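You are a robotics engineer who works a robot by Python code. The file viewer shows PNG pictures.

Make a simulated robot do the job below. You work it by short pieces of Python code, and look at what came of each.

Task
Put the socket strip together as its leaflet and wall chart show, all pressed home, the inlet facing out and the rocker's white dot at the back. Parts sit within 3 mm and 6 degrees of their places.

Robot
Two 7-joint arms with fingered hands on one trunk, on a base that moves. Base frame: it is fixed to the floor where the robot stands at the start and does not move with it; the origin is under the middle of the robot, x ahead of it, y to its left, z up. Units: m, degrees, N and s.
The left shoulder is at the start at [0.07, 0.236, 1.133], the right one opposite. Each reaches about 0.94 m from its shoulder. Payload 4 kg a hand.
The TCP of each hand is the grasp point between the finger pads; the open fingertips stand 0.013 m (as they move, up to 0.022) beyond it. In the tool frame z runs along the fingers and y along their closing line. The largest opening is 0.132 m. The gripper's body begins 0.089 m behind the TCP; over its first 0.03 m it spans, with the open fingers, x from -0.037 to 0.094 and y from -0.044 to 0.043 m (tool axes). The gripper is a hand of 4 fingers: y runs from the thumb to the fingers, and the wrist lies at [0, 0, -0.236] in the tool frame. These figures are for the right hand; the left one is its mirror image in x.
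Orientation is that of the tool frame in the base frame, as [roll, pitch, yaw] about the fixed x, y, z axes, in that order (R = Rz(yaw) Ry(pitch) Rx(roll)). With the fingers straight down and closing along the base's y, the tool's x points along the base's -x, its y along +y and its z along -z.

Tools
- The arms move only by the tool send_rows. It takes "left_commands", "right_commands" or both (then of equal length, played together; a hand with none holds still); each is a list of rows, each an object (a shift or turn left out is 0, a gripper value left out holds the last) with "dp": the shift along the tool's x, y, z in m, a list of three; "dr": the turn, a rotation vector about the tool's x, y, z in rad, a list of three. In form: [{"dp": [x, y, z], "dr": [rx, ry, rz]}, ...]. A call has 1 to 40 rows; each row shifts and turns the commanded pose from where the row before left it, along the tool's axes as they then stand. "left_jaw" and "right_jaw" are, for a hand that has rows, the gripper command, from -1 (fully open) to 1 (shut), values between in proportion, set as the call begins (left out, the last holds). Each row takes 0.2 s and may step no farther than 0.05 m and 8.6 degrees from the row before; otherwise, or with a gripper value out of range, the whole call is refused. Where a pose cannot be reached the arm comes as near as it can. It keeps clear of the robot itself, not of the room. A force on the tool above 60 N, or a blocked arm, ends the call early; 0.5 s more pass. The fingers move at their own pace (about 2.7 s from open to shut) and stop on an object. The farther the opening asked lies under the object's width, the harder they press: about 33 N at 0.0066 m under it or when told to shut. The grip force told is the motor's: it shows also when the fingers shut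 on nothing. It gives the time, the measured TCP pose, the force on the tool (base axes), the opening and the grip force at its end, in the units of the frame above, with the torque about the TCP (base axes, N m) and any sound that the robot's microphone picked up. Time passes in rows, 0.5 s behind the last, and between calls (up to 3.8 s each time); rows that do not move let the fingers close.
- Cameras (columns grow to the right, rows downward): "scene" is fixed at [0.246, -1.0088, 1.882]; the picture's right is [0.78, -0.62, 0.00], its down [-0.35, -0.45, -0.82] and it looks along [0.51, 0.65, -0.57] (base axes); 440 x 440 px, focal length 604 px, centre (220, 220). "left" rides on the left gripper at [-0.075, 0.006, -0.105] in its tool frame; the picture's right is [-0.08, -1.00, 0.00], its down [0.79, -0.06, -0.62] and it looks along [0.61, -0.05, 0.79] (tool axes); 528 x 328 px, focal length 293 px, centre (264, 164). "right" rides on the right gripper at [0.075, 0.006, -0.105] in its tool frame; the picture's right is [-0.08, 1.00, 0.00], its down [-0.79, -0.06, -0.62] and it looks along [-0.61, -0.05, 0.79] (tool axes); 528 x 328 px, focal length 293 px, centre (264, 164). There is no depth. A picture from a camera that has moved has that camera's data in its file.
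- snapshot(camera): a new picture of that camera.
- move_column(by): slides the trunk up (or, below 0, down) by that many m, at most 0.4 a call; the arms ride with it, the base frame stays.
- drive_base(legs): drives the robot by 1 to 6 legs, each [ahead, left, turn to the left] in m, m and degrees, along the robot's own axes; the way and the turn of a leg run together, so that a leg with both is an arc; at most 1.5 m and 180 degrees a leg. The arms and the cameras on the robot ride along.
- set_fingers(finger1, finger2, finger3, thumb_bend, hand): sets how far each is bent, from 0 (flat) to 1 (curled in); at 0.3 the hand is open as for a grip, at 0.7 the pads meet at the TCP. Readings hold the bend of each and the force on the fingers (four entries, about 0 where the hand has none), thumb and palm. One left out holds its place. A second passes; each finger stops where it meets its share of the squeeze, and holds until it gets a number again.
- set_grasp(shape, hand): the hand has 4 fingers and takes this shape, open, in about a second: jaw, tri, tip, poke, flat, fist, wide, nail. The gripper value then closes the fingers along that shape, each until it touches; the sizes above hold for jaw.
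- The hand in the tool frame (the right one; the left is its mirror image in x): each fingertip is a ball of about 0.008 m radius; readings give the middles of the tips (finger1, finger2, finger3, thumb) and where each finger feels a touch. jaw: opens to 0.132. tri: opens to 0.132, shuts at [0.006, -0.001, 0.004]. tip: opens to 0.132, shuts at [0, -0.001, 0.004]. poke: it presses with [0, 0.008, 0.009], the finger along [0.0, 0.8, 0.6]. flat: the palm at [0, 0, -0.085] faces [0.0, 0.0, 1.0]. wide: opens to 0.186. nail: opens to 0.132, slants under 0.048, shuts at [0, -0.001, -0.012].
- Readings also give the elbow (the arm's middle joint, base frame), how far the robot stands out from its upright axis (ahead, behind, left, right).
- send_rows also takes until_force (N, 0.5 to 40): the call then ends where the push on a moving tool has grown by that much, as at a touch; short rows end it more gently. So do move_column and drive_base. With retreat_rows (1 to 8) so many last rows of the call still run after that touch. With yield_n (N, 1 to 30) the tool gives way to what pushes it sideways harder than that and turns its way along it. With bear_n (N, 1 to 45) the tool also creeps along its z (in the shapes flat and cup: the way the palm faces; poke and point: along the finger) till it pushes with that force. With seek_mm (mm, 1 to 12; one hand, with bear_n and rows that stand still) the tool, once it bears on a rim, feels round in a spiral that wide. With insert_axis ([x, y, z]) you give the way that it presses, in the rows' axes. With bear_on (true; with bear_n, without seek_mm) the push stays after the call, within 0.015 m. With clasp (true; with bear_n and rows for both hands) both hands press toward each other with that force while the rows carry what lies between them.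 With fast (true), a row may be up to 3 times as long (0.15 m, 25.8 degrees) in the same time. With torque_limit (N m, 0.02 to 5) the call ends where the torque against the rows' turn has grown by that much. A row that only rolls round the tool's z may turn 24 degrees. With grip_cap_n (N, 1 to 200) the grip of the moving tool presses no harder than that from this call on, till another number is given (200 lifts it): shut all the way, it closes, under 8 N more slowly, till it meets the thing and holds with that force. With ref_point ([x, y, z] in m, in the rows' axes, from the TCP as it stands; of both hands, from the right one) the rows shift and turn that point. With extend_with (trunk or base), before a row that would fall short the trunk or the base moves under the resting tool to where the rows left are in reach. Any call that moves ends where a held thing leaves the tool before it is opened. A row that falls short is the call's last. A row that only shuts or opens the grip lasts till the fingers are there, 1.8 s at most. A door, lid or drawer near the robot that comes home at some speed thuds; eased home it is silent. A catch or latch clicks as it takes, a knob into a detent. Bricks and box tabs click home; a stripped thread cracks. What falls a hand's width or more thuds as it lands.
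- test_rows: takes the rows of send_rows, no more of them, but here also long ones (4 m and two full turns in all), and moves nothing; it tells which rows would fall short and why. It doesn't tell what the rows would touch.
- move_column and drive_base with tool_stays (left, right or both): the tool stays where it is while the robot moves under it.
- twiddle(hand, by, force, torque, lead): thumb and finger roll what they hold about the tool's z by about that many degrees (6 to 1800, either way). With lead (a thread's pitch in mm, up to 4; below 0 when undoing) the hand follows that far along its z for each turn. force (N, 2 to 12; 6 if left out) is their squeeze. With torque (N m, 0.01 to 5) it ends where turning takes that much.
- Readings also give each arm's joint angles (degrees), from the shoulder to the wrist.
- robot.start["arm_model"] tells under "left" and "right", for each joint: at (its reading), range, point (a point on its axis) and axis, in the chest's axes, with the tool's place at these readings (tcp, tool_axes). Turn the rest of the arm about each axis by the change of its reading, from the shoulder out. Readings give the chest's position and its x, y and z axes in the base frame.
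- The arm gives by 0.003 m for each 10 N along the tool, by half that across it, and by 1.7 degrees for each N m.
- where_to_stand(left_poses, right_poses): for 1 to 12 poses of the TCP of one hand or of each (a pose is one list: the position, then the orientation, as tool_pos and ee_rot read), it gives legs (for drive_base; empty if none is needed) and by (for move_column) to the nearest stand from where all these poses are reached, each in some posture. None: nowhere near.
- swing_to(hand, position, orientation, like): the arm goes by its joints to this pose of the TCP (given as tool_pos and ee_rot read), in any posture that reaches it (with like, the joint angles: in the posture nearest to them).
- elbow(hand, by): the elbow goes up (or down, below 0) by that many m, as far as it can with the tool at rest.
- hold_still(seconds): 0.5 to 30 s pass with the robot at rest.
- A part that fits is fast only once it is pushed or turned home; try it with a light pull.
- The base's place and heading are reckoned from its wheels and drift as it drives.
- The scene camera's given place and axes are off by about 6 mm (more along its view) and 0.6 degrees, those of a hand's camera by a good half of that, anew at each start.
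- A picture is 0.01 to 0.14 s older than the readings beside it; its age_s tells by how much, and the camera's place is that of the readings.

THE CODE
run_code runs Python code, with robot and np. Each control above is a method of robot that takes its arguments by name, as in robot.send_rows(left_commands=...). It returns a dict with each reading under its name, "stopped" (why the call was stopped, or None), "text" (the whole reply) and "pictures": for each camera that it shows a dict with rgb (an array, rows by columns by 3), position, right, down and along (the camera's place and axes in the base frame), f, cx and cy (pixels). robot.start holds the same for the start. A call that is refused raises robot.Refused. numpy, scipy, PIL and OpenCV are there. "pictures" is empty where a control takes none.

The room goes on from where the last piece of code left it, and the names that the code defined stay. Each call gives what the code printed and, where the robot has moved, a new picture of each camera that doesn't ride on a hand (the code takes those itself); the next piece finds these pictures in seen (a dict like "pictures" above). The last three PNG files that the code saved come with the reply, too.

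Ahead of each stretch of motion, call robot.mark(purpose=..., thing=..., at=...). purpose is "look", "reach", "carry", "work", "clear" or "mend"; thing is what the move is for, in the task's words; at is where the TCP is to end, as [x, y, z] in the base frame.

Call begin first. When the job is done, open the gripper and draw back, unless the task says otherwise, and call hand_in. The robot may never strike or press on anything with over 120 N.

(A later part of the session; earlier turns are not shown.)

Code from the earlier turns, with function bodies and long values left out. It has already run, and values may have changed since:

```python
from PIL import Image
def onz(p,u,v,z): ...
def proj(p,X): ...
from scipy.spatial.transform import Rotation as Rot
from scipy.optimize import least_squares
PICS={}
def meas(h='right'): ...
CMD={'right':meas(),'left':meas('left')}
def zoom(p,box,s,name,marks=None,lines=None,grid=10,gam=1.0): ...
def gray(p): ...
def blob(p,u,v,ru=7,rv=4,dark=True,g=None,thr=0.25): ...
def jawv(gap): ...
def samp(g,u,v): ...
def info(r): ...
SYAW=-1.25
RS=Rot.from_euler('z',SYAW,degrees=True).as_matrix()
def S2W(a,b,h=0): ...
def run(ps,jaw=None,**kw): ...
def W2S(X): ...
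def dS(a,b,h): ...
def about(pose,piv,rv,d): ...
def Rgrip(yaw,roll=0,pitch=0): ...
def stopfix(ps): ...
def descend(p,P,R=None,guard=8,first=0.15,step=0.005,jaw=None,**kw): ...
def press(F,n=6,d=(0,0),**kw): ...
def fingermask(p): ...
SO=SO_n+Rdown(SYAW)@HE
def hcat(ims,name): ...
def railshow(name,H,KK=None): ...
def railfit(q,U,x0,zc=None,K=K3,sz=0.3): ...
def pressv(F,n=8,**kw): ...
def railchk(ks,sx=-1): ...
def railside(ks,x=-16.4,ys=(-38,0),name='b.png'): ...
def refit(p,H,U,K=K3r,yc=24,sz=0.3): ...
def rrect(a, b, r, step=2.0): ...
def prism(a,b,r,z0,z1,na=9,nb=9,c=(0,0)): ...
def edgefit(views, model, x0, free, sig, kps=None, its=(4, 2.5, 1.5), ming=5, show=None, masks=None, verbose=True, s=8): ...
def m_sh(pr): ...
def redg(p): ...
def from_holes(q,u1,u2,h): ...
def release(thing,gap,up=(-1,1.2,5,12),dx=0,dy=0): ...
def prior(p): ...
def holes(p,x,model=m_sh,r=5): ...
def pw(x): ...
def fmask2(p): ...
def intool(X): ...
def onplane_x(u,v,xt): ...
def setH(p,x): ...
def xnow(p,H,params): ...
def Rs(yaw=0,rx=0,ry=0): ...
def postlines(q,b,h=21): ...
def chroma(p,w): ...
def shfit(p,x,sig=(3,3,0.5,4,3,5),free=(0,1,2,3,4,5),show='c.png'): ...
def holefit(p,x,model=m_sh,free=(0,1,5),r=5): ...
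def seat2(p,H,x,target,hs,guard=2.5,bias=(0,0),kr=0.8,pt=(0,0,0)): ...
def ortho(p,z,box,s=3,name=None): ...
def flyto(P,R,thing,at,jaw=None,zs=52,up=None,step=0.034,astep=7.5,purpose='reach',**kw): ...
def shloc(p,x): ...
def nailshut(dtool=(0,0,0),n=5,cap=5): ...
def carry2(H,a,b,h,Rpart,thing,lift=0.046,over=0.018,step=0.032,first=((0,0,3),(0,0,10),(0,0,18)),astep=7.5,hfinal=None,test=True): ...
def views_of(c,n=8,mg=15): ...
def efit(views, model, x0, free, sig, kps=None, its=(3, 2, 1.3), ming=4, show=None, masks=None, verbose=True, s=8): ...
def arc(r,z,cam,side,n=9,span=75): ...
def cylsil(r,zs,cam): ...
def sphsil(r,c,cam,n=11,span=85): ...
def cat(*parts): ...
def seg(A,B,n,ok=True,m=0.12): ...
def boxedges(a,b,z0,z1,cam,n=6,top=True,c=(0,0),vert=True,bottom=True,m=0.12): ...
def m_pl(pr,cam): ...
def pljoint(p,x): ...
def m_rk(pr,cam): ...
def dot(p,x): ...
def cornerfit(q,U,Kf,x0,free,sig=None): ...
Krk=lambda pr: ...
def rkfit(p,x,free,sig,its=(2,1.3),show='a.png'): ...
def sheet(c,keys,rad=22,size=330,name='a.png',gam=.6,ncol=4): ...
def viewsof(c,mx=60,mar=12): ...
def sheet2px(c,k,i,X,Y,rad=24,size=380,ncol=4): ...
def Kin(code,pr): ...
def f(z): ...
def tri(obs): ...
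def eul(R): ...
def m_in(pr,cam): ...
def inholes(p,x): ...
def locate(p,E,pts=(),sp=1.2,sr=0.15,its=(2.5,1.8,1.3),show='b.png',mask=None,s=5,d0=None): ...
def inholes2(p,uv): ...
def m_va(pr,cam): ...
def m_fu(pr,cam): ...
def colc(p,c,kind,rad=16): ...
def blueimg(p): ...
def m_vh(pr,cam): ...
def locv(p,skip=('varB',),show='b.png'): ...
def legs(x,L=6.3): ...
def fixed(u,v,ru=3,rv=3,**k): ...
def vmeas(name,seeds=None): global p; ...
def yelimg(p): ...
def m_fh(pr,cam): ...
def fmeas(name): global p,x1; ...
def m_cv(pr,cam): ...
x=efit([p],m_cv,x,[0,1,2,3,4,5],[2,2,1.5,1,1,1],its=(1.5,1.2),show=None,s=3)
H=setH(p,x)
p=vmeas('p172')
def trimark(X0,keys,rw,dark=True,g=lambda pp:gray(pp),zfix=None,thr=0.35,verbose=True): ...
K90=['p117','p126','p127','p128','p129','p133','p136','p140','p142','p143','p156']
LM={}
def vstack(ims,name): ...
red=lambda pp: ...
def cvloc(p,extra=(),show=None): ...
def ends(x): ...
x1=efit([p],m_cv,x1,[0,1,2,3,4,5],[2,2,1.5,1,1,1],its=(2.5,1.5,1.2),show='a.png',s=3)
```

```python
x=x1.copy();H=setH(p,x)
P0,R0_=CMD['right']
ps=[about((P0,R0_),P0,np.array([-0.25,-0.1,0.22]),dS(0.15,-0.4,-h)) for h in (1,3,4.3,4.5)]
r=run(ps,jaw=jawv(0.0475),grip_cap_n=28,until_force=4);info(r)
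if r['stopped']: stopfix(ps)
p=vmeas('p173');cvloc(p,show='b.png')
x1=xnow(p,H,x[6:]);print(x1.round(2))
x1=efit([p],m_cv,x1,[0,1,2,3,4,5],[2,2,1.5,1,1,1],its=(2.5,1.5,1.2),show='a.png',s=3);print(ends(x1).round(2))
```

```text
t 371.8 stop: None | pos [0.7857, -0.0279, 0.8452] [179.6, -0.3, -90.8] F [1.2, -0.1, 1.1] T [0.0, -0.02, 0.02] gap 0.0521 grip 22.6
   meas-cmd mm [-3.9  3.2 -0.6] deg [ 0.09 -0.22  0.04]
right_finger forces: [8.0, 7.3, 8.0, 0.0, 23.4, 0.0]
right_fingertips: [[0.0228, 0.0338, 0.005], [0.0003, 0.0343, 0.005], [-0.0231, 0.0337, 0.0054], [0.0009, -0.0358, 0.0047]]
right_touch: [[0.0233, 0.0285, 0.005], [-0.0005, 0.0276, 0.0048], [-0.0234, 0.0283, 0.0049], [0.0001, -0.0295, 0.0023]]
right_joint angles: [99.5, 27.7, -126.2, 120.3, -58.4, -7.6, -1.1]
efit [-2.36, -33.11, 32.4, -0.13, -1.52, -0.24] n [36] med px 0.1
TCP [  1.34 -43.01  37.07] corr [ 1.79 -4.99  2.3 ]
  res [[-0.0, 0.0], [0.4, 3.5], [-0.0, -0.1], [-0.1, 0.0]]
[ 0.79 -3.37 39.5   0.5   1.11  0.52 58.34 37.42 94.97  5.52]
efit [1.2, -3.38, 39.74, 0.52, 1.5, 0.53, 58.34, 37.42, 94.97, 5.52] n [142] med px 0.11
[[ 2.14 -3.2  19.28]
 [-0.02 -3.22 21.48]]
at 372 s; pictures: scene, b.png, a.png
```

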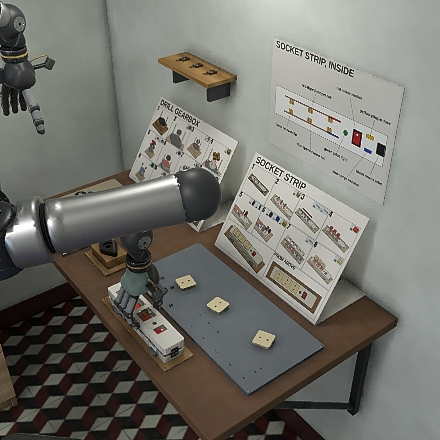

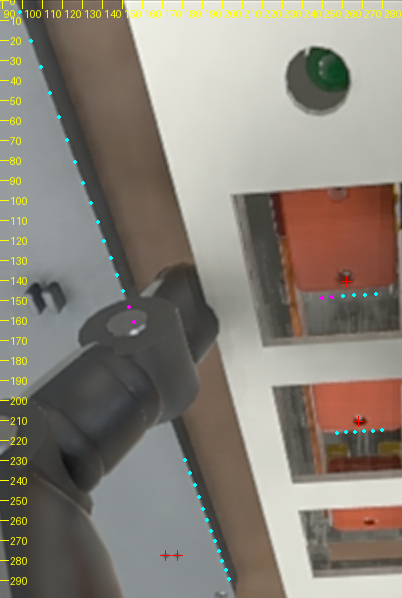

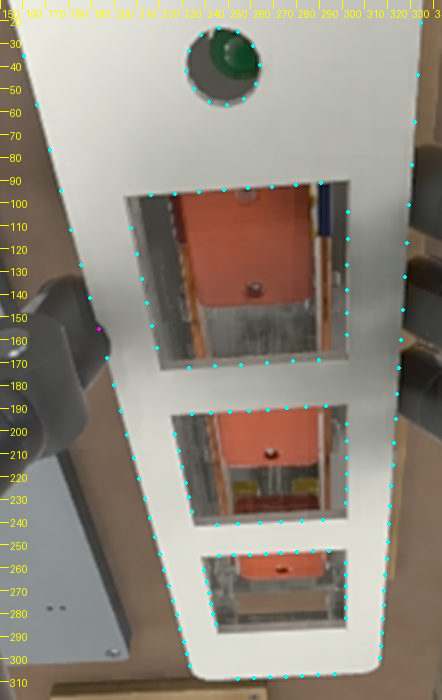

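```python
def ringhole(p,u,v,r,g,srch=3.5):
    # best match of a dark disc within a bright ring
    best=None;an=np.linspace(0,2*np.pi,16,endpoint=False)
    def score(c):
        ins=np.mean([samp(g,c[0]+k*r[0]*np.cos(an),c[1]+k*r[1]*np.sin(an)).mean() for k in(.3,.6,.8)]);out=samp(g,c[0]+(r[0]+1)*np.cos(an),c[1]+(r[1]+.9)*np.sin(an)).mean();return ins-out
    C=[(u+a,v+b) for a in np.arange(-srch,srch+.1,.5) for b in np.arange(-srch,srch+.1,.5)];c=min(C,key=score)
    C=[(c[0]+a,c[1]+b) for a in np.arange(-.5,.51,.1) for b in np.arange(-.5,.51,.1)];return np.array(min(C,key=score))
def rg(p): return (p['f32'][...,0]-p['f32'][...,2]).astype(np.float32)
def hrad(p,X,r=1.8):
    q=p['q'];c=proj(q,S2W(*X));return np.linalg.norm(proj(q,S2W(X[0]+r,X[1],X[2]))-c),np.linalg.norm(proj(q,S2W(X[0],X[1]+r,X[2]))-c)
REF={}
for y in (-39.5,10.5,60.5):
    v=[W2S(onz(PICS[k]['q'],*ringhole(PICS[k],*proj(PICS[k]['q'],S2W(0,y,22)),hrad(PICS[k],(0,y,22)),rg(PICS[k]),2),SO[2]+0.022))[:2] for k in ['p117','p129','p126','p128','p143']]
    print(np.round(v,2).tolist());REF[y]=(*np.median(v,0),22)
def cvloc(p,show=None,ys=(-39.5,10.5,60.5),sr=0.12):
    prior(p);q0=p['q']
    pts=[(REF[y],(lambda u,v,y=y:ringhole(p,u,v,hrad(p,REF[y]),rg(p)))) for y in ys]
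    pts+=[((89.3,110.4,-0.3),lambda u,v:blob(p,u,v+0.7,3,3,thr=.4)),((84.3,110.4,-0.3),lambda u,v:blob(p,u,v+0.7,3,3,thr=.4))]
    ME=lambda y:(67.1445+(66.4513-67.1445)*(y+250)/400,y,-1.7667)
    E=[seg(ME(-100),ME(-25),16,m=0),seg(ME(50),ME(135),12,m=0)]
    locate(p,E,pts,show=show,s=2,its=(2,1.5,1.2),sr=sr)
    print('  res',[(f(*proj(q0,S2W(*a)))-proj(p['q'],S2W(*a))).round(1).tolist() for a,f in pts])
cvloc(p,show='b.png')
x1=xnow(p,H,x[6:]);print(x1.round(2))
x1=efit([p],m_cv,x1,[0,1,2,3,4,5],[2,2,1.5,1,1,1],its=(2.5,1.5,1.2),show=None,s=3);print(ends(x1).round(2))
```

```text
[[0.43, -39.26], [0.42, -39.56], [0.33, -39.72], [0.43, -39.65], [0.38, -39.74]]
[[-0.12, 10.6], [-0.15, 10.41], [-0.24, 9.93], [-0.12, 10.65], [-0.1, 10.12]]
[[-0.48, 60.52], [-0.6, 60.14], [-0.5, 59.95], [-0.4, 60.09], [-0.39, 59.56]]
efit [-2.22, -36.7, 35.38, 0.24, -0.16, -0.04] n [27] med px 0.1
TCP [  1.12 -39.42  34.16] corr [ 1.64 -1.4  -0.61]
  res [[0.2, 0.0], [-0.1, -0.4], [-0.5, -0.0], [0.1, 0.1], [-0.0, 0.0]]
[ 0.65  0.23 36.32  0.12 -0.25  0.32 58.34 37.42 94.97  5.52]
efit [1.05, 0.22, 36.57, 0.14, 0.15, 0.33, 58.34, 37.42, 94.97, 5.52] n [142] med px 0.11
[[ 1.91  0.27 17.17]
 [ 0.54  0.27 17.76]]
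at 372 s; pictures: b.png
```

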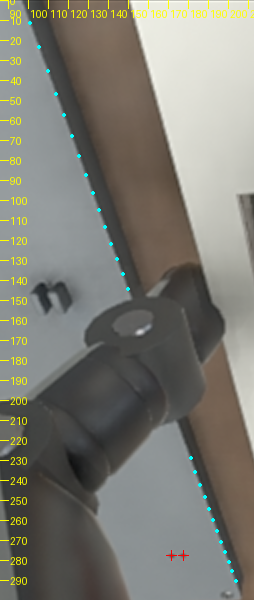

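```python
prev=None
for k in ['p126','p127','p133','p134','p135','p137','p139','p140','p141','p143','p147','p148','p150','p155','p156','p162','p163','p164','p166','p172','p173']:
    pp=PICS[k]
    if k=='p172': cvloc(pp)
    t,R=pp['T'];c,Rc=pp['cmd'];e=RS.T@(t-c)*1000;er=np.degrees(RS.T@Rot.from_matrix(R@Rc.T).as_rotvec())
    d='' if prev is None else ((RS.T@(c-prev[0])*1000).round(1).tolist(),np.degrees(RS.T@Rot.from_matrix(Rc@prev[1].T).as_rotvec()).round(2).tolist())
    print(k,'err',e.round(2).tolist(),er.round(2).tolist(),' step',d);prev=(c,Rc)
```

```text
p126 err [-0.88, 0.67, -2.3] [0.01, 0.04, 0.03]  step 
p127 err [-0.53, 0.29, -0.37] [0.11, 0.01, 0.07]  step ([-0.6, -0.5, -5.5], [-0.48, 0.38, -0.03])
p133 err [-1.16, 1.76, -0.77] [-0.05, -0.09, 0.34]  step ([0.6, -22.7, 9.3], [-0.26, -1.21, 0.25])
p134 err [-0.89, 2.01, -0.38] [0.13, -0.21, 0.39]  step ([-0.3, -1.4, -3.8], [-0.12, 0.12, 0.03])
p135 err [-0.67, 1.73, -0.4] [0.27, -0.18, 0.33]  step ([-0.2, -0.4, -0.6], [-0.39, -0.3, -0.44])
p137 err [-0.41, 2.24, -1.22] [0.26, -0.2, 0.32]  step ([-0.0, -1.0, 0.6], [0.0, 0.0, 0.0])
p139 err [-0.71, 1.18, -2.1] [0.17, -0.13, -0.09]  step ([0.1, 0.5, 2.3], [-3.0, 0.2, 0.2])
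p140 err [-0.54, 0.76, -2.08] [0.17, -0.08, 0.32]  step ([0.3, 0.4, -0.8], [1.4, 0.2, 0.1])
p141 err [-0.74, 1.52, -0.47] [0.14, -0.06, 0.31]  step ([-0.0, 0.6, -3.1], [0.0, 0.0, 0.0])
p143 err [-1.76, 0.82, -2.0] [0.16, -0.1, 0.33]  step ([-0.0, -0.3, 15.2], [0.0, 0.0, 0.0])
p147 err [-1.89, -0.75, -3.62] [0.09, 0.27, 0.2]  step ([0.5, -56.6, -13.5], [1.45, 0.38, -0.2])
p148 err [-1.93, 0.05, -0.7] [0.22, -0.18, -0.19]  step ([0.1, 1.1, -7.6], [0.2, 0.2, 0.4])
p150 err [-1.42, -0.51, -1.85] [0.57, -0.01, 0.02]  step ([-0.0, 3.9, 18.3], [0.2, 0.6, 0.5])
p155 err [-3.04, 0.18, 0.23] [-0.07, 0.06, 0.04]  step ([-12.6, 23.8, -11.5], [2.4, 5.0, -0.92])
p156 err [-2.06, 0.61, -0.02] [0.05, -0.11, -0.17]  step ([1.0, -0.5, -5.0], [0.2, 0.5, 0.7])
p162 err [-2.45, 2.34, -1.32] [0.03, -0.07, -0.09]  step ([25.1, 1.7, 3.3], [-2.26, -2.02, 0.75])
p163 err [-2.16, 1.95, -0.87] [0.37, -0.41, 0.21]  step ([0.6, -1.8, -3.8], [0.3, 0.7, -0.8])
p164 err [-2.0, 1.7, 0.18] [0.15, -0.16, 0.0]  step ([0.0, -0.5, -3.4], [-0.2, 0.2, -0.3])
p166 err [-2.53, 1.38, -0.01] [0.12, -0.32, 0.01]  step ([-0.0, -0.1, 11.0], [0.0, 0.0, 0.0])
efit [-1.1, -37.99, 38.11, 0.29, -0.39, 0.07] n [27] med px 0.1
TCP [ -0.01 -39.62  39.53] corr [ 0.53 -0.83  0.71]
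  res [[-0.0, 0.1], [0.1, -0.1], [0.1, -0.8], [0.1, 0.1], [-0.0, -0.0]]
p172 err [-2.74, 0.85, 0.01] [-0.14, 0.44, -0.25]  step ([-13.7, 104.0, 6.5], [-0.74, -7.48, 0.17])
p173 err [-1.76, 1.45, -0.86] [-0.09, -0.11, 0.09]  step ([0.2, -0.4, -4.5], [-0.25, -0.1, 0.22])
at 372 s; pictures: none, as the robot has not moved
```

```python
x=x1.copy();H=setH(p,x)
P0,R0_=CMD['right']
ps=[about((P0,R0_),P0,np.array([-0.05,0,-0.25]),dS(-0.7,-0.2,-h)) for h in (0.2,0.8)]
r=run(ps,until_force=4);info(r)
if r['stopped']: stopfix(ps)
def cvmeas(name,**k):
    global p,x1
    p=vmeas(name);cvloc(p,**k)
    x1=xnow(p,H,x[6:]);print(x1.round(2))
    x1=efit([p],m_cv,x1,[0,1,2,3,4,5],[2,2,1.5,1,1,1],its=(2.5,1.5,1.2),show='a.png',s=3);print(ends(x1).round(2))
cvmeas('p174')
```

```text
t 372.7 stop: None | pos [0.7849, -0.0297, 0.844] [179.5, -0.3, -91.3] F [0.1, -0.4, -0.6] T [0.02, 0.0, -0.02] gap 0.0521 grip 23.1
   meas-cmd mm [-4.   1.6 -1. ] deg [ 0.14 -0.12 -0.21]
right_finger forces: [7.9, 7.3, 7.9, 0.0, 23.1, 0.0]
right_fingertips: [[0.0228, 0.0338, 0.005], [0.0003, 0.0343, 0.005], [-0.0231, 0.0337, 0.0054], [0.0001, -0.0355, 0.0027]]
right_touch: [[0.0228, 0.0282, 0.0048], [-0.0001, 0.0278, 0.0049], [-0.0229, 0.0278, 0.0054], [-0.001, -0.0302, 0.0032]]
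right_joint angles: [99.3, 27.9, -126.1, 120.4, -58.5, -7.7, -0.7]
efit [-2.19, -38.74, 34.15, 0.21, -0.04, -0.04] n [27] med px 0.08
TCP [ -0.14 -40.07  33.12] corr [ 1.01 -0.69 -0.51]
  res [[0.1, 0.0], [0.0, -0.2], [-0.3, 0.0], [0.1, -0.0], [0.0, 0.1]]
[ 0.14 -0.43 35.5   0.11  0.18 -0.18 58.34 37.42 94.97  5.52]
efit [0.19, -0.46, 35.55, 0.11, 0.28, -0.16, 58.34, 37.42, 94.97, 5.52] n [142] med px 0.19
[[-0.35 -0.42 16.22]
 [ 0.32 -0.42 16.71]]
at 373 s; pictures: scene, a.png
```

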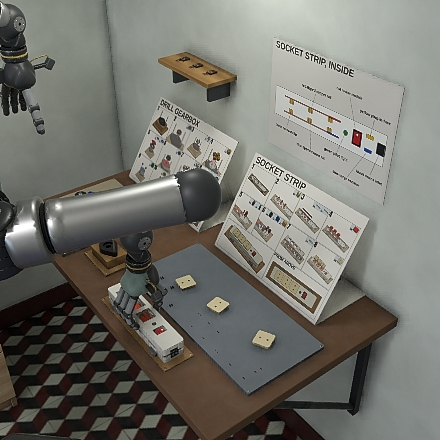

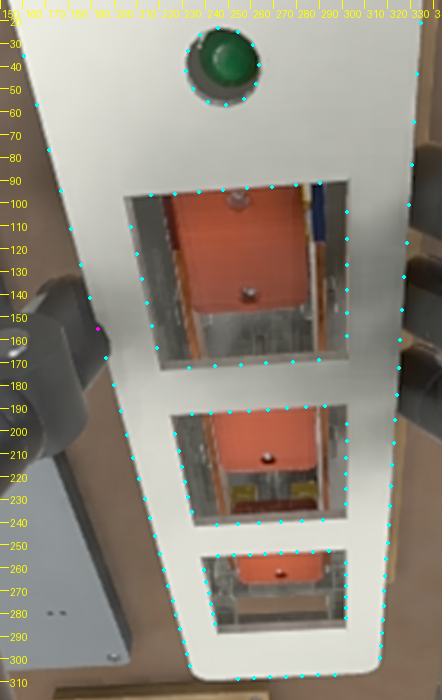

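```python
x=x1.copy();H=setH(p,x)
P0,R0_=CMD['right']
ps=[(P0+dS(0,0,-h),R0_) for h in (1.5,3.5,5.5,7.5,9.5,11)]
r=run(ps,until_force=6);info(r)
if r['stopped']: stopfix(ps)
cvmeas('p175')
```

```text
t 374.5 stop: stopped in row 6 (right hand): the force on the tool changed by as much as was asked; the commanded pose now lies on the row's line, as far along as the tool got | pos [0.7856, -0.03, 0.8355] [179.6, -0.3, -91.3] F [-0.5, 1.7, -2.6] T [0.0, -0.05, -0.02] gap 0.052 grip 23.0
   meas-cmd mm [-3.3  1.3  1.5] deg [ 0.14 -0.22 -0.21]
right_finger forces: [7.8, 7.3, 8.0, 0.1, 23.2, 0.0]
right_fingertips: [[0.0228, 0.0338, 0.005], [0.0003, 0.0343, 0.005], [-0.0231, 0.0337, 0.0054], [0.0001, -0.0355, 0.0027]]
right_touch: [[0.0226, 0.0278, 0.0045], [0.0003, 0.0273, 0.0053], [-0.0235, 0.0278, 0.0054], [0.0, -0.0297, 0.0032]]
right_joint angles: [98.3, 27.7, -126.4, 119.7, -58.1, -8.6, -1.2]
heard: snap
stopped in row 6 (right hand): the force on the tool changed by as much as was asked; the commanded pose now lies on the row's line, as far along as the tool got
efit [-1.06, -38.42, 25.73, 0.25, -0.04, -0.05] n [27] med px 0.02
TCP [ -0.15 -40.01  25.29] corr [ 0.44 -0.8  -0.22]
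  res [[0.1, 0.0], [-0.0, -0.2], [-0.1, 0.0], [0.1, 0.0], [-0.1, 0.0]]
[ 0.13 -0.39 27.7   0.09  0.16 -0.1  58.34 37.42 94.97  5.52]
efit [0.02, -0.29, 27.6, 0.02, -0.22, -0.03, 58.34, 37.42, 94.97, 5.52] n [142] med px 0.11
[[ 0.02 -0.29  8.54]
 [ 0.13 -0.29  8.63]]
at 375 s; pictures: scene, a.png
```

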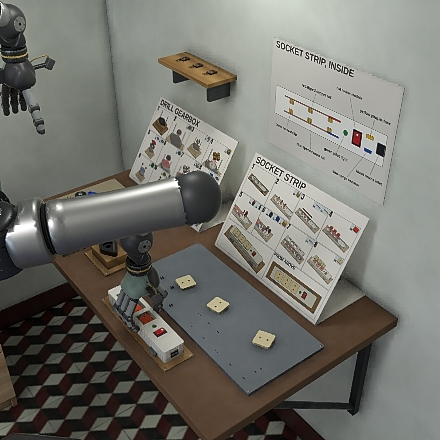

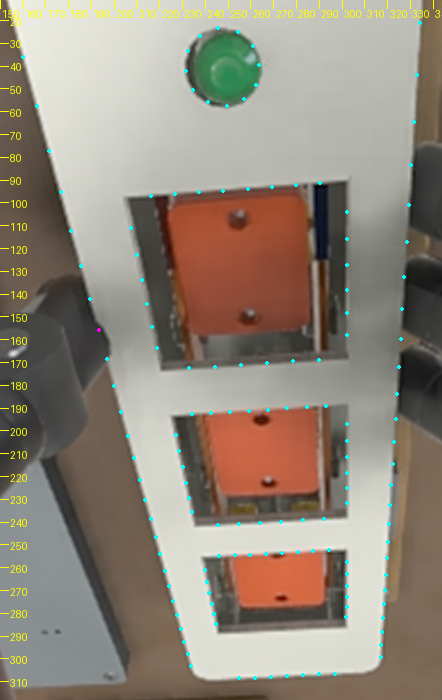

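```python
x=x1.copy();H=setH(p,x)
robot.mark(purpose='work',thing='white cover',at=[float(v) for v in meas()[0]-[0,0,0.001]])
r=press(22,6)
cvmeas('p176')
```

```text
t 375.9 stop: None | pos [0.786, -0.0298, 0.8351] [179.6, -0.3, -91.3] F [-1.1, -1.2, 20.9] T [0.0, 0.05, 0.05] gap 0.0525 grip 24.5
   meas-cmd mm [-2.9  1.5 -0.4] deg [ 0.14 -0.22 -0.21]
right_mean force: [0.13, -1.22, 17.58]
right_finger forces: [9.0, 9.3, 8.9, 0.0, 26.9, 0.1]
right_fingertips: [[0.0228, 0.0338, 0.005], [0.0003, 0.0343, 0.005], [-0.0231, 0.0337, 0.0054], [0.0001, -0.0353, 0.0032]]
right_touch: [[0.0227, 0.0294, 0.0041], [0.0004, 0.029, 0.0045], [-0.0231, 0.0287, 0.0058], [-0.0004, -0.0295, 0.0023]]
right_joint angles: [97.9, 27.7, -126.4, 119.1, -58.0, -8.6, -1.7]
efit [-0.88, -38.28, 26.24, 0.17, -0.0, -0.1] n [27] med px 0.1
TCP [  0.29 -40.1   23.8 ] corr [ 0.57 -0.92 -1.22]
  res [[0.2, 0.0], [-0.1, -0.4], [-0.1, 0.1], [0.1, 0.0], [0.0, -0.0]]
[ 0.43 -0.39 26.17  0.11 -0.22  0.01 58.34 37.42 94.97  5.52]
efit [0.03, -0.51, 27.71, 0.09, -0.21, -0.01, 58.34, 37.42, 94.97, 5.52] n [143] med px 0.11
[[ 0.09 -0.48  8.47]
 [ 0.11 -0.48  8.83]]
at 376 s; pictures: scene, a.png
```

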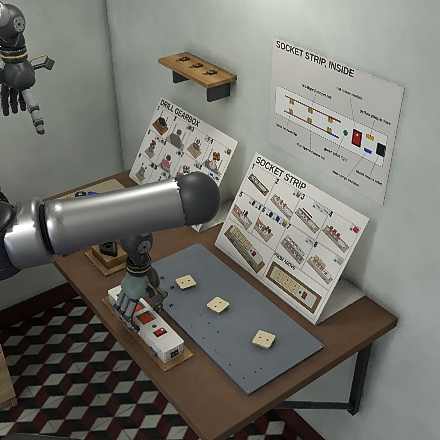

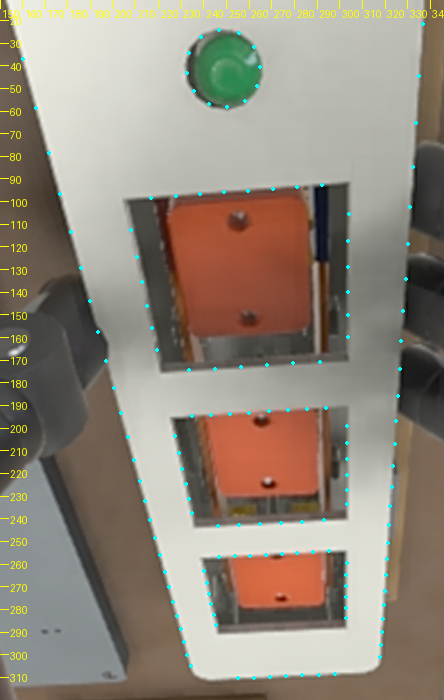

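```python
xcov=x1.copy()
for c in [(166,20,5),(181,-104,5),(198,-267,5)]: print([a for a in viewsof(c,200,mar=25) if int(''.join(ch for ch in a[1] if ch.isdigit()))>=96][:30])
```

```text
[(0.103, 'p99', 64, 93, 0), (0.106, 'p98', 72, 90, 0), (0.111, 'p171', 30, 33, 0), (0.113, 'p170', 33, 32, 0), (0.122, 'p96', 75, 68, 0), (0.132, 'p97', 111, 60, 0), (0.185, 'p145', 240, 242, 0), (0.187, 'p146', 241, 241, 0), (0.2, 'p172', 25, 212, 0), (0.203, 'p144', 238, 213, 0), (0.208, 'p160', 218, 283, 0), (0.209, 'p161', 220, 283, 0), (0.21, 'p128', 43, 287, 0), (0.216, 'p127', 49, 279, 0), (0.22, 'p126', 52, 272, 0), (0.224, 'p159', 217, 259, 0), (0.227, 'p129', 57, 262, 0), (0.227, 'p142', 61, 300, 0), (0.231, 'p141', 65, 292, 0), (0.233, 'p139', 68, 295, 0), (0.233, 'p140', 67, 291, 0), (0.236, 'p134', 67, 283, 0), (0.236, 'p136', 70, 286, 0), (0.236, 'p138', 70, 287, 0), (0.237, 'p135', 70, 285, 0), (0.237, 'p137', 70, 285, 0), (0.238, 'p133', 69, 279, 0), (0.243, 'p143', 72, 277, 0), (0.29, 'p168', 207, 269, 0)]
[(0.109, 'p145', 207, 32, 0), (0.111, 'p146', 210, 33, 0), (0.132, 'p160', 136, 140, 0), (0.133, 'p161', 138, 141, 0), (0.147, 'p159', 145, 120, 0), (0.186, 'p171', 158, 239, 0), (0.188, 'p170', 158, 236, 0), (0.211, 'p154', 144, 290, 1), (0.212, 'p153', 146, 290, 1), (0.216, 'p169', 173, 202, 0), (0.223, 'p168', 105, 190, 1), (0.225, 'p152', 147, 264, 1), (0.304, 'p130', 226, 302, 0)]
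[(0.15, 'p106', 387, 220, 0), (0.15, 'p107', 384, 223, 1), (0.171, 'p105', 368, 180, 1), (0.183, 'p131', 156, 218, 1), (0.183, 'p132', 156, 219, 1), (0.205, 'p130', 165, 189, 1)]
at 376 s; pictures: none, as the robot has not moved
```

```python
sheet((166,20,5),['p145','p160','p128','p172','p168','p171'],rad=36,size=520,gam=.8,name='a.png',ncol=3)
sheet((181,-104,5),['p160','p159','p171','p169'],rad=36,size=520,gam=.8,name='b.png',ncol=2)
```

```text
at 376 s; pictures: a.png, b.png
```

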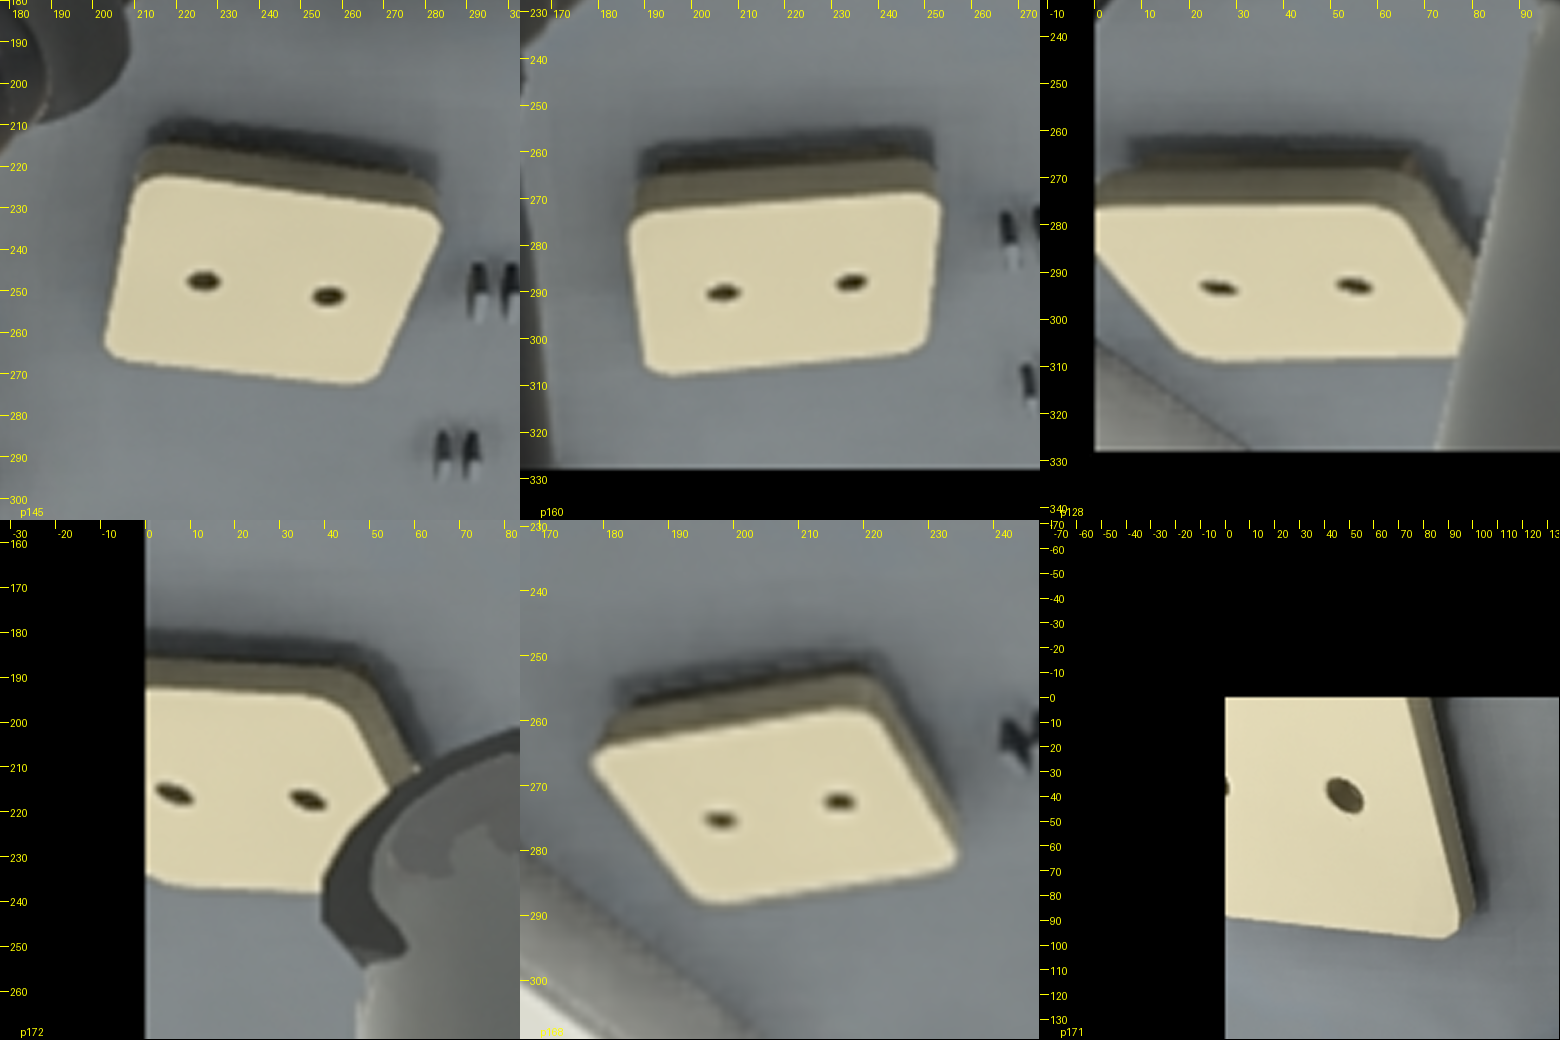

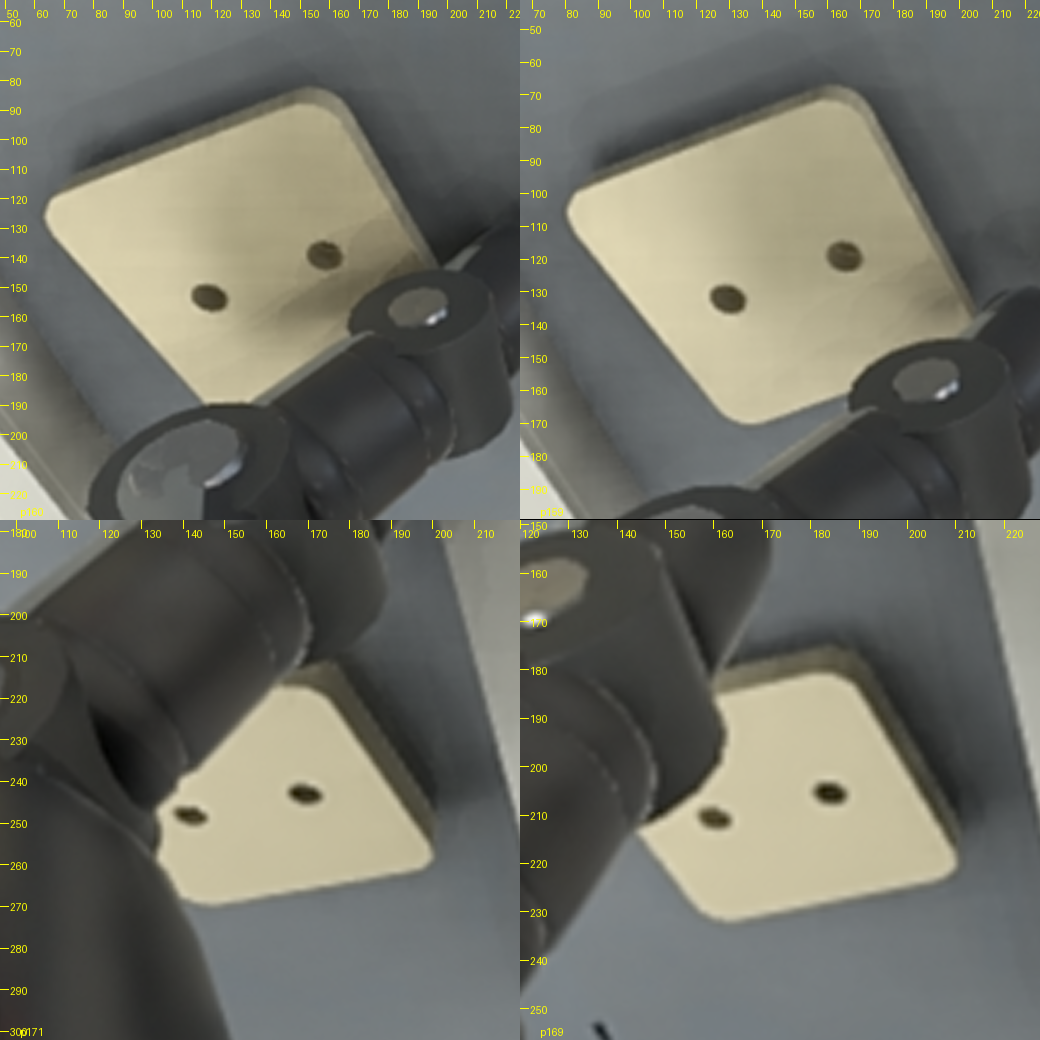

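```python
def m_fp(pr,cam,flange=True,hide=0):
    # origin: middle of the top face; holes along x
    W,r,tf,hs=pr[:4];E=[];a=W/2
    for k in range(4):
        c,s=np.cos(k*np.pi/2),np.sin(k*np.pi/2);Rk=np.array([[c,-s,0],[s,c,0],[0,0,1]]);vis=(Rk.T@cam)[0]-a>25
        X,T,V=seg((a,-(a-r),0),(a,a-r,0),11,True,0.02)
        if hide and k%2==0: V=np.abs(X[:,1])>hide
        E.append((X@Rk.T,T@Rk.T,V))
        if flange: X,T,V=seg((a,-(a-r),-tf),(a,a-r,-tf),7,vis and not(hide and k%2==0),0.05);E.append((X@Rk.T,T@Rk.T,V))
        an=np.radians([25,45,65]);E.append((np.c_[a-r+r*np.cos(an),a-r+r*np.sin(an),0*an]@Rk.T,np.c_[-np.sin(an),np.cos(an),0*an]@Rk.T,np.ones(3,bool)))
    return cat(*E)+([(hs,0,0),(-hs,0,0)],)
def fpholes(p,x,srch=4):
    P_,R_=pw(x);o=[];g=p['f32'][...,0].astype(np.float32)
    for i,s in enumerate((1,-1)):
        X=W2S(P_+R_@np.array([s*x[9],0,0])/1000);u,v=proj(p['q'],S2W(*X))
        if 10<u<518 and 10<v<318:
            r=hrad(p,X,2.5);c=ringhole(p,u,v,r,g,srch);o.append((i,blob(p,c[0],c[1],r[0]+2.5,r[1]+2.5,g=g,thr=0.45)))
    return o
def fpfit(p,x,free=(0,1,5),sig=(3,3,3),srch=4,hide=0,show='a.png',its=(2,1.3),s=5):
    x=np.array(x,float);o=fpholes(p,x,srch)
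    if len(o)==2:
        def f(z):
            y=x.copy();y[[0,1,5]]=z;P_,R_=pw(y);return np.concatenate([proj(p['q'],P_+R_@np.array([(1,-1)[i]*x[9],0,0])/1000)-uv for i,uv in o]+[[(z[2]-x[5])*0.1]])
        x[[0,1,5]]=least_squares(f,x[[0,1,5]]).x
    return efit([p],lambda pr,cam:m_fp(pr,cam,hide=hide),x,list(free),list(sig),kps=[o],its=its,show=show,s=s)
ims=[]
for k,x0 in [('p145',(166,20,-9.7)),('p160',(166,20,-9.7)),('p144',(166,20,-9.7)),('p159',(181,-104,12)),('p160',(181,-104,12))]:
    y=fpfit(PICS[k],[x0[0],x0[1],9.7,0,0,x0[2],45,4.5,5.5,9.5],free=(0,1,5,6,7,8,9),sig=(3,3,3,2,2,2,.5),srch=6,its=(3,2,1.3),show='v.png');ims.append(Image.open('v.png').copy())
hcat(ims[:2]+ims[3:4],'a.png')
```

```text
efit [164.81, 20.76, 9.7, 0.0, 0.0, -9.56, 44.4, 5.34, 5.9, 9.48] n [63] med px 0.1
efit [164.88, 20.14, 9.7, 0.0, 0.0, -9.67, 44.12, 5.2, 5.75, 9.47] n [63] med px 0.11
efit [164.84, 20.81, 9.7, 0.0, 0.0, -9.5, 44.43, 5.4, 6.14, 9.49] n [63] med px 0.1
efit [179.52, -103.21, 9.7, 0.0, 0.0, 13.22, 44.3, 5.3, 5.76, 9.51] n [66] med px 0.1
efit [179.07, -103.59, 9.7, 0.0, 0.0, 13.26, 44.09, 5.28, 5.67, 9.44] n [52] med px 0.11
at 376 s; pictures: v.png, a.png
```

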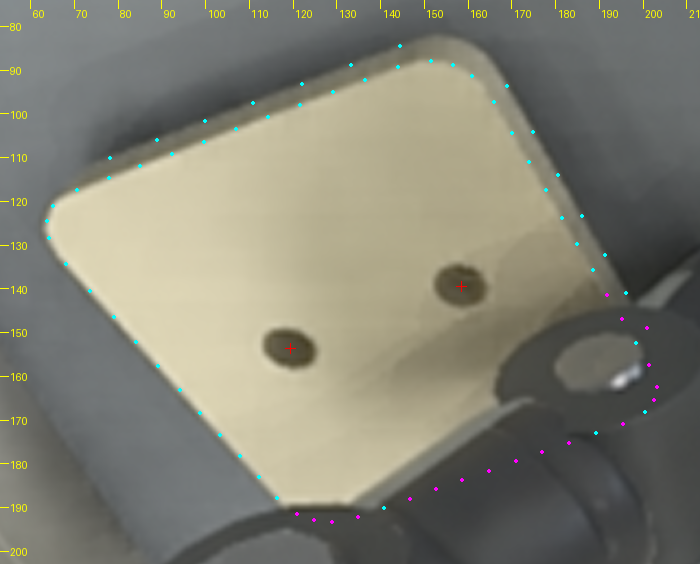

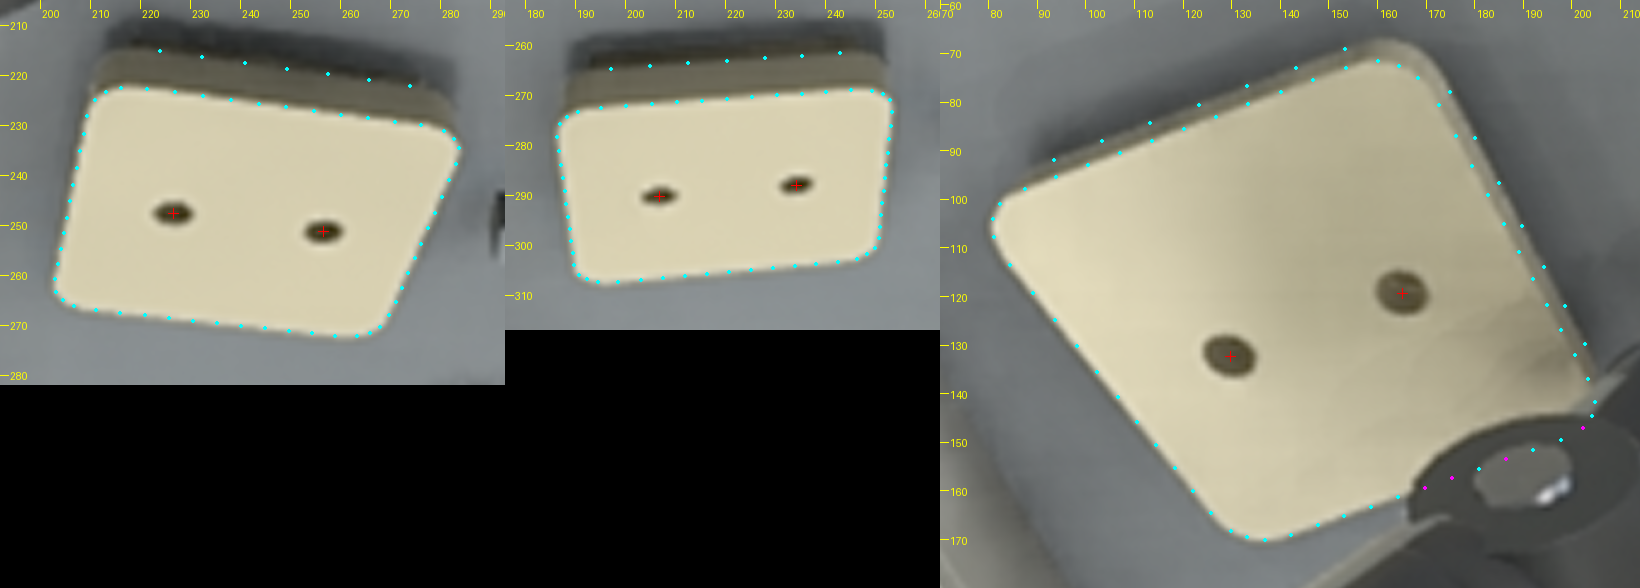

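```python
hcat([ortho(PICS['p144'],-0.3,(70,215,-30,110),s=5),ortho(PICS['p159'],-0.3,(70,215,-30,110),s=5)],'a.png')
print(viewsof((198,-267,5),200,mar=15))
```

```text
[(0.15, 'p106', 387, 220, 0), (0.15, 'p107', 384, 223, 1), (0.171, 'p105', 368, 180, 1), (0.18, 'p20', 55, 251, 0), (0.181, 'p19', 61, 250, 0), (0.183, 'p131', 156, 218, 1), (0.183, 'p132', 156, 219, 1), (0.183, 'p39', 118, 243, 1), (0.183, 'p40', 120, 242, 1), (0.186, 'p41', 121, 238, 1), (0.194, 'p18', 72, 225, 0), (0.194, 'p38', 125, 228, 1), (0.204, 'p53', 354, 266, 0), (0.204, 'p54', 354, 266, 1), (0.205, 'p130', 165, 189, 1), (0.205, 'p48', 284, 273, 0), (0.206, 'p47', 282, 272, 0), (0.208, 'p31', 137, 282, 1), (0.208, 'p32', 136, 282, 1), (0.208, 'p33', 136, 282, 1), (0.21, 'p5', 69, 282, 0), (0.213, 'p6', 67, 280, 0), (0.213, 'p7', 67, 282, 0), (0.213, 'p8', 69, 282, 0), (0.216, 'p52', 349, 245, 0), (0.221, 'p46', 283, 246, 0), (0.224, 'p30', 144, 261, 1), (0.231, 'p4', 92, 246, 0), (0.277, 'p21', 50, 311, 0), (0.278, 'p22', 50, 311, 0), (0.297, 'p9', 64, 311, 0), (0.315, 'p169', 226, 309, 0), (0.337, 'p3b', 83, 252, 1), (0.338, 'p3', 82, 252, 1), (0.341, 'p2', 112, 136, 1), (0.37, 'p58', 21, 227, 0), (0.617, 'p0', 240, 156, 0)]
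at 376 s; pictures: a.png
```

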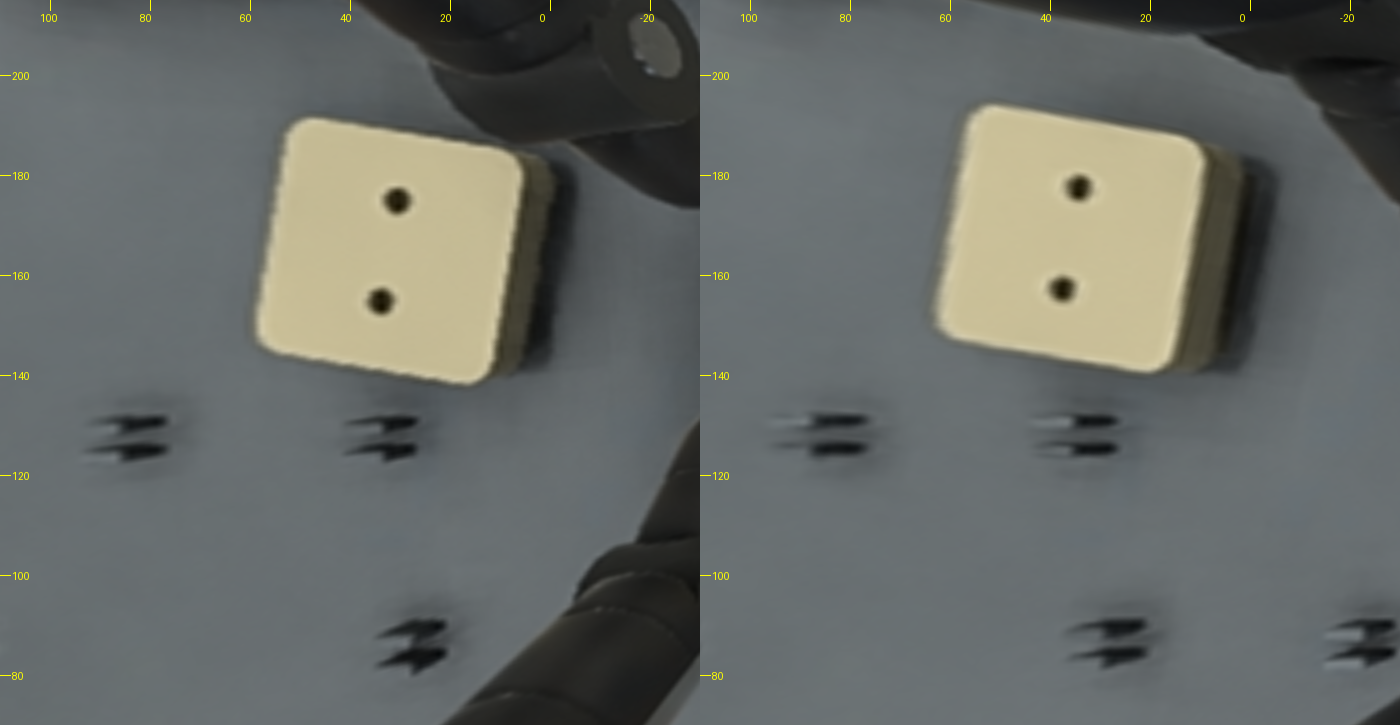

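```python
r=release('white cover',0.068,up=(-2,1,7,18));assert not r['stopped']
xp=np.array([164.85,20.6,9.7,0,0,-9.6,44.25,5.3,5.85,9.5])
G=S2W(164.85,20.6,15.0)
r=flyto(G+dS(3,-1,22),Rgrip(SYAW-9.6,1.5),'beige face plate',G,jaw=jawv(0.060),zs=56,grip_cap_n=14)
p=vmeas('p177')
x=fpfit(p,xp,srch=8,its=(2.5,1.5))
zoom(p,(0,0,528,328),2,'b.png',grid=0)
```

```text
t 377.8 stop: None | pos [0.7842, -0.0295, 0.8508] [179.5, -0.3, -91.3] F [0.2, 0.3, -0.6] T [-0.05, 0.01, 0.0] gap 0.0669 grip 0.1
   meas-cmd mm [-4.7  1.8 -2.3] deg [ 0.14 -0.12 -0.21]
right_finger forces: [0.0, 0.1, 0.1, 0.0, 0.0, 0.0]
right_fingertips: [[0.023, 0.0408, 0.0054], [-0.0003, 0.0413, 0.0058], [-0.0223, 0.0411, 0.0054], [0.0003, -0.0437, 0.0024]]
right_joint angles: [99.7, 28.3, -125.1, 121.1, -59.6, -7.3, -0.3]
t 381.6 stop: None | pos [0.9519, 0.0278, 0.8479] [178.6, 0.0, 169.2] F [-0.2, 0.3, 0.6] T [0.01, 0.02, -0.01] gap 0.0606 grip 0.1
   meas-cmd mm [-4.   2.   0.1] deg [-0.1   0.02  0.05]
right_finger forces: [0.0, 0.0, 0.0, 0.0, 0.1, 0.0]
right_fingertips: [[0.0233, 0.0393, 0.0057], [0.0009, 0.0374, 0.0055], [-0.023, 0.0394, 0.0059], [-0.0002, -0.0383, 0.0023]]
right_joint angles: [89.9, 17.1, -111.5, 81.3, -67.1, 3.3, 76.0]
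efit [166.46, 20.65, 9.7, 0.0, 0.0, -9.59, 44.25, 5.3, 5.85, 9.5] n [63] med px 0.3
at 382 s; pictures: scene, a.png, b.png
```

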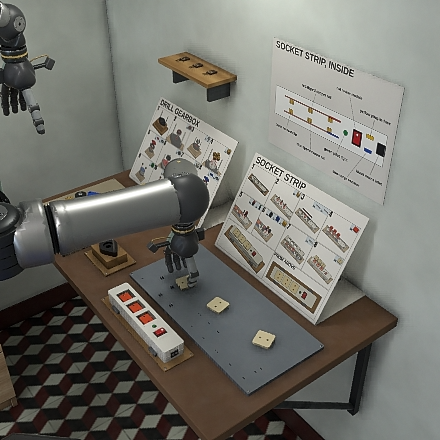

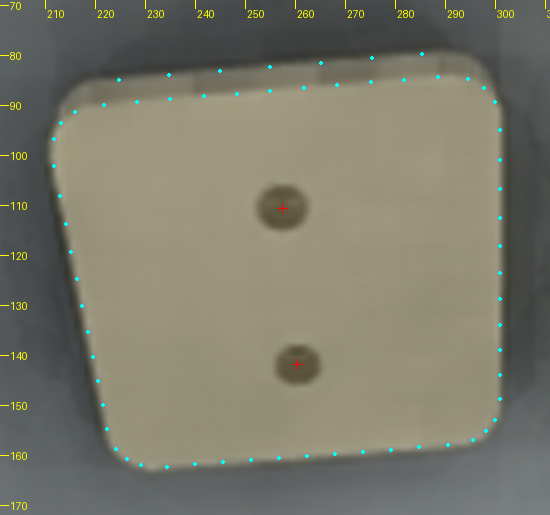

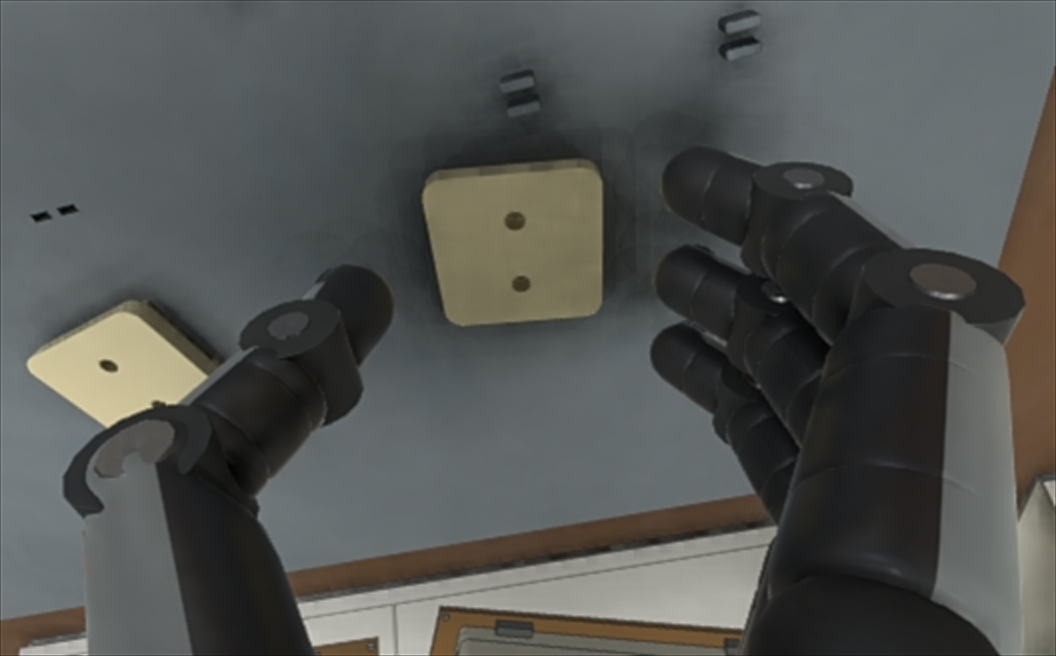

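```python
x=fpfit(p,x,free=(0,1,2,5),sig=(3,3,2,3),show=None)
G=S2W(x[0],x[1],x[2]+5.2)
r=descend(p,G,Rgrip(SYAW+x[5],2),guard=3,jaw=jawv(0.054))
p=vmeas('p178')
x=fpfit(p,x,free=(0,1,2,5),sig=(3,3,2,3),srch=6,its=(2.5,1.5))
Hh=setH(p,x);print('top centre in tool',(Hh[0]*1000).round(1),eul(Hh[1]))
```

```text
efit [165.94, 20.76, 10.75, 0.0, 0.0, -9.63, 44.25, 5.3, 5.85, 9.5] n [63] med px 0.1
t 383.5 stop: stopped in row 6 (right hand): the force on the tool changed by as much as was asked; the commanded pose now lies on the row's line, as far along as the tool got | pos [0.9528, 0.0268, 0.8265] [177.7, -0.1, 168.8] F [0.1, 0.0, 1.1] T [0.01, 0.01, 0.02] gap 0.0538 grip 0.0
   meas-cmd mm [-5.3  1.9 -0. ] deg [ 0.24  0.01 -0.21]
right_finger forces: [0.1, 0.0, 0.0, 0.0, 0.1, 0.1]
right_fingertips: [[0.0234, 0.0352, 0.0042], [0.0001, 0.0354, 0.0048], [-0.0224, 0.0348, 0.0053], [-0.0004, -0.0362, 0.0035]]
right_joint angles: [87.6, 17.0, -112.0, 79.2, -65.0, 2.5, 74.7]
stopped in row 6 (right hand): the force on the tool changed by as much as was asked; the commanded pose now lies on the row's line, as far along as the tool got
efit [165.19, 21.3, 9.86, 0.0, 0.0, -9.65, 44.25, 5.3, 5.85, 9.5] n [63] med px 0.1
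top centre in tool [0.5 0.1 5.6] [177.7   0.  179.7]
at 383 s; pictures: scene, a.png
```

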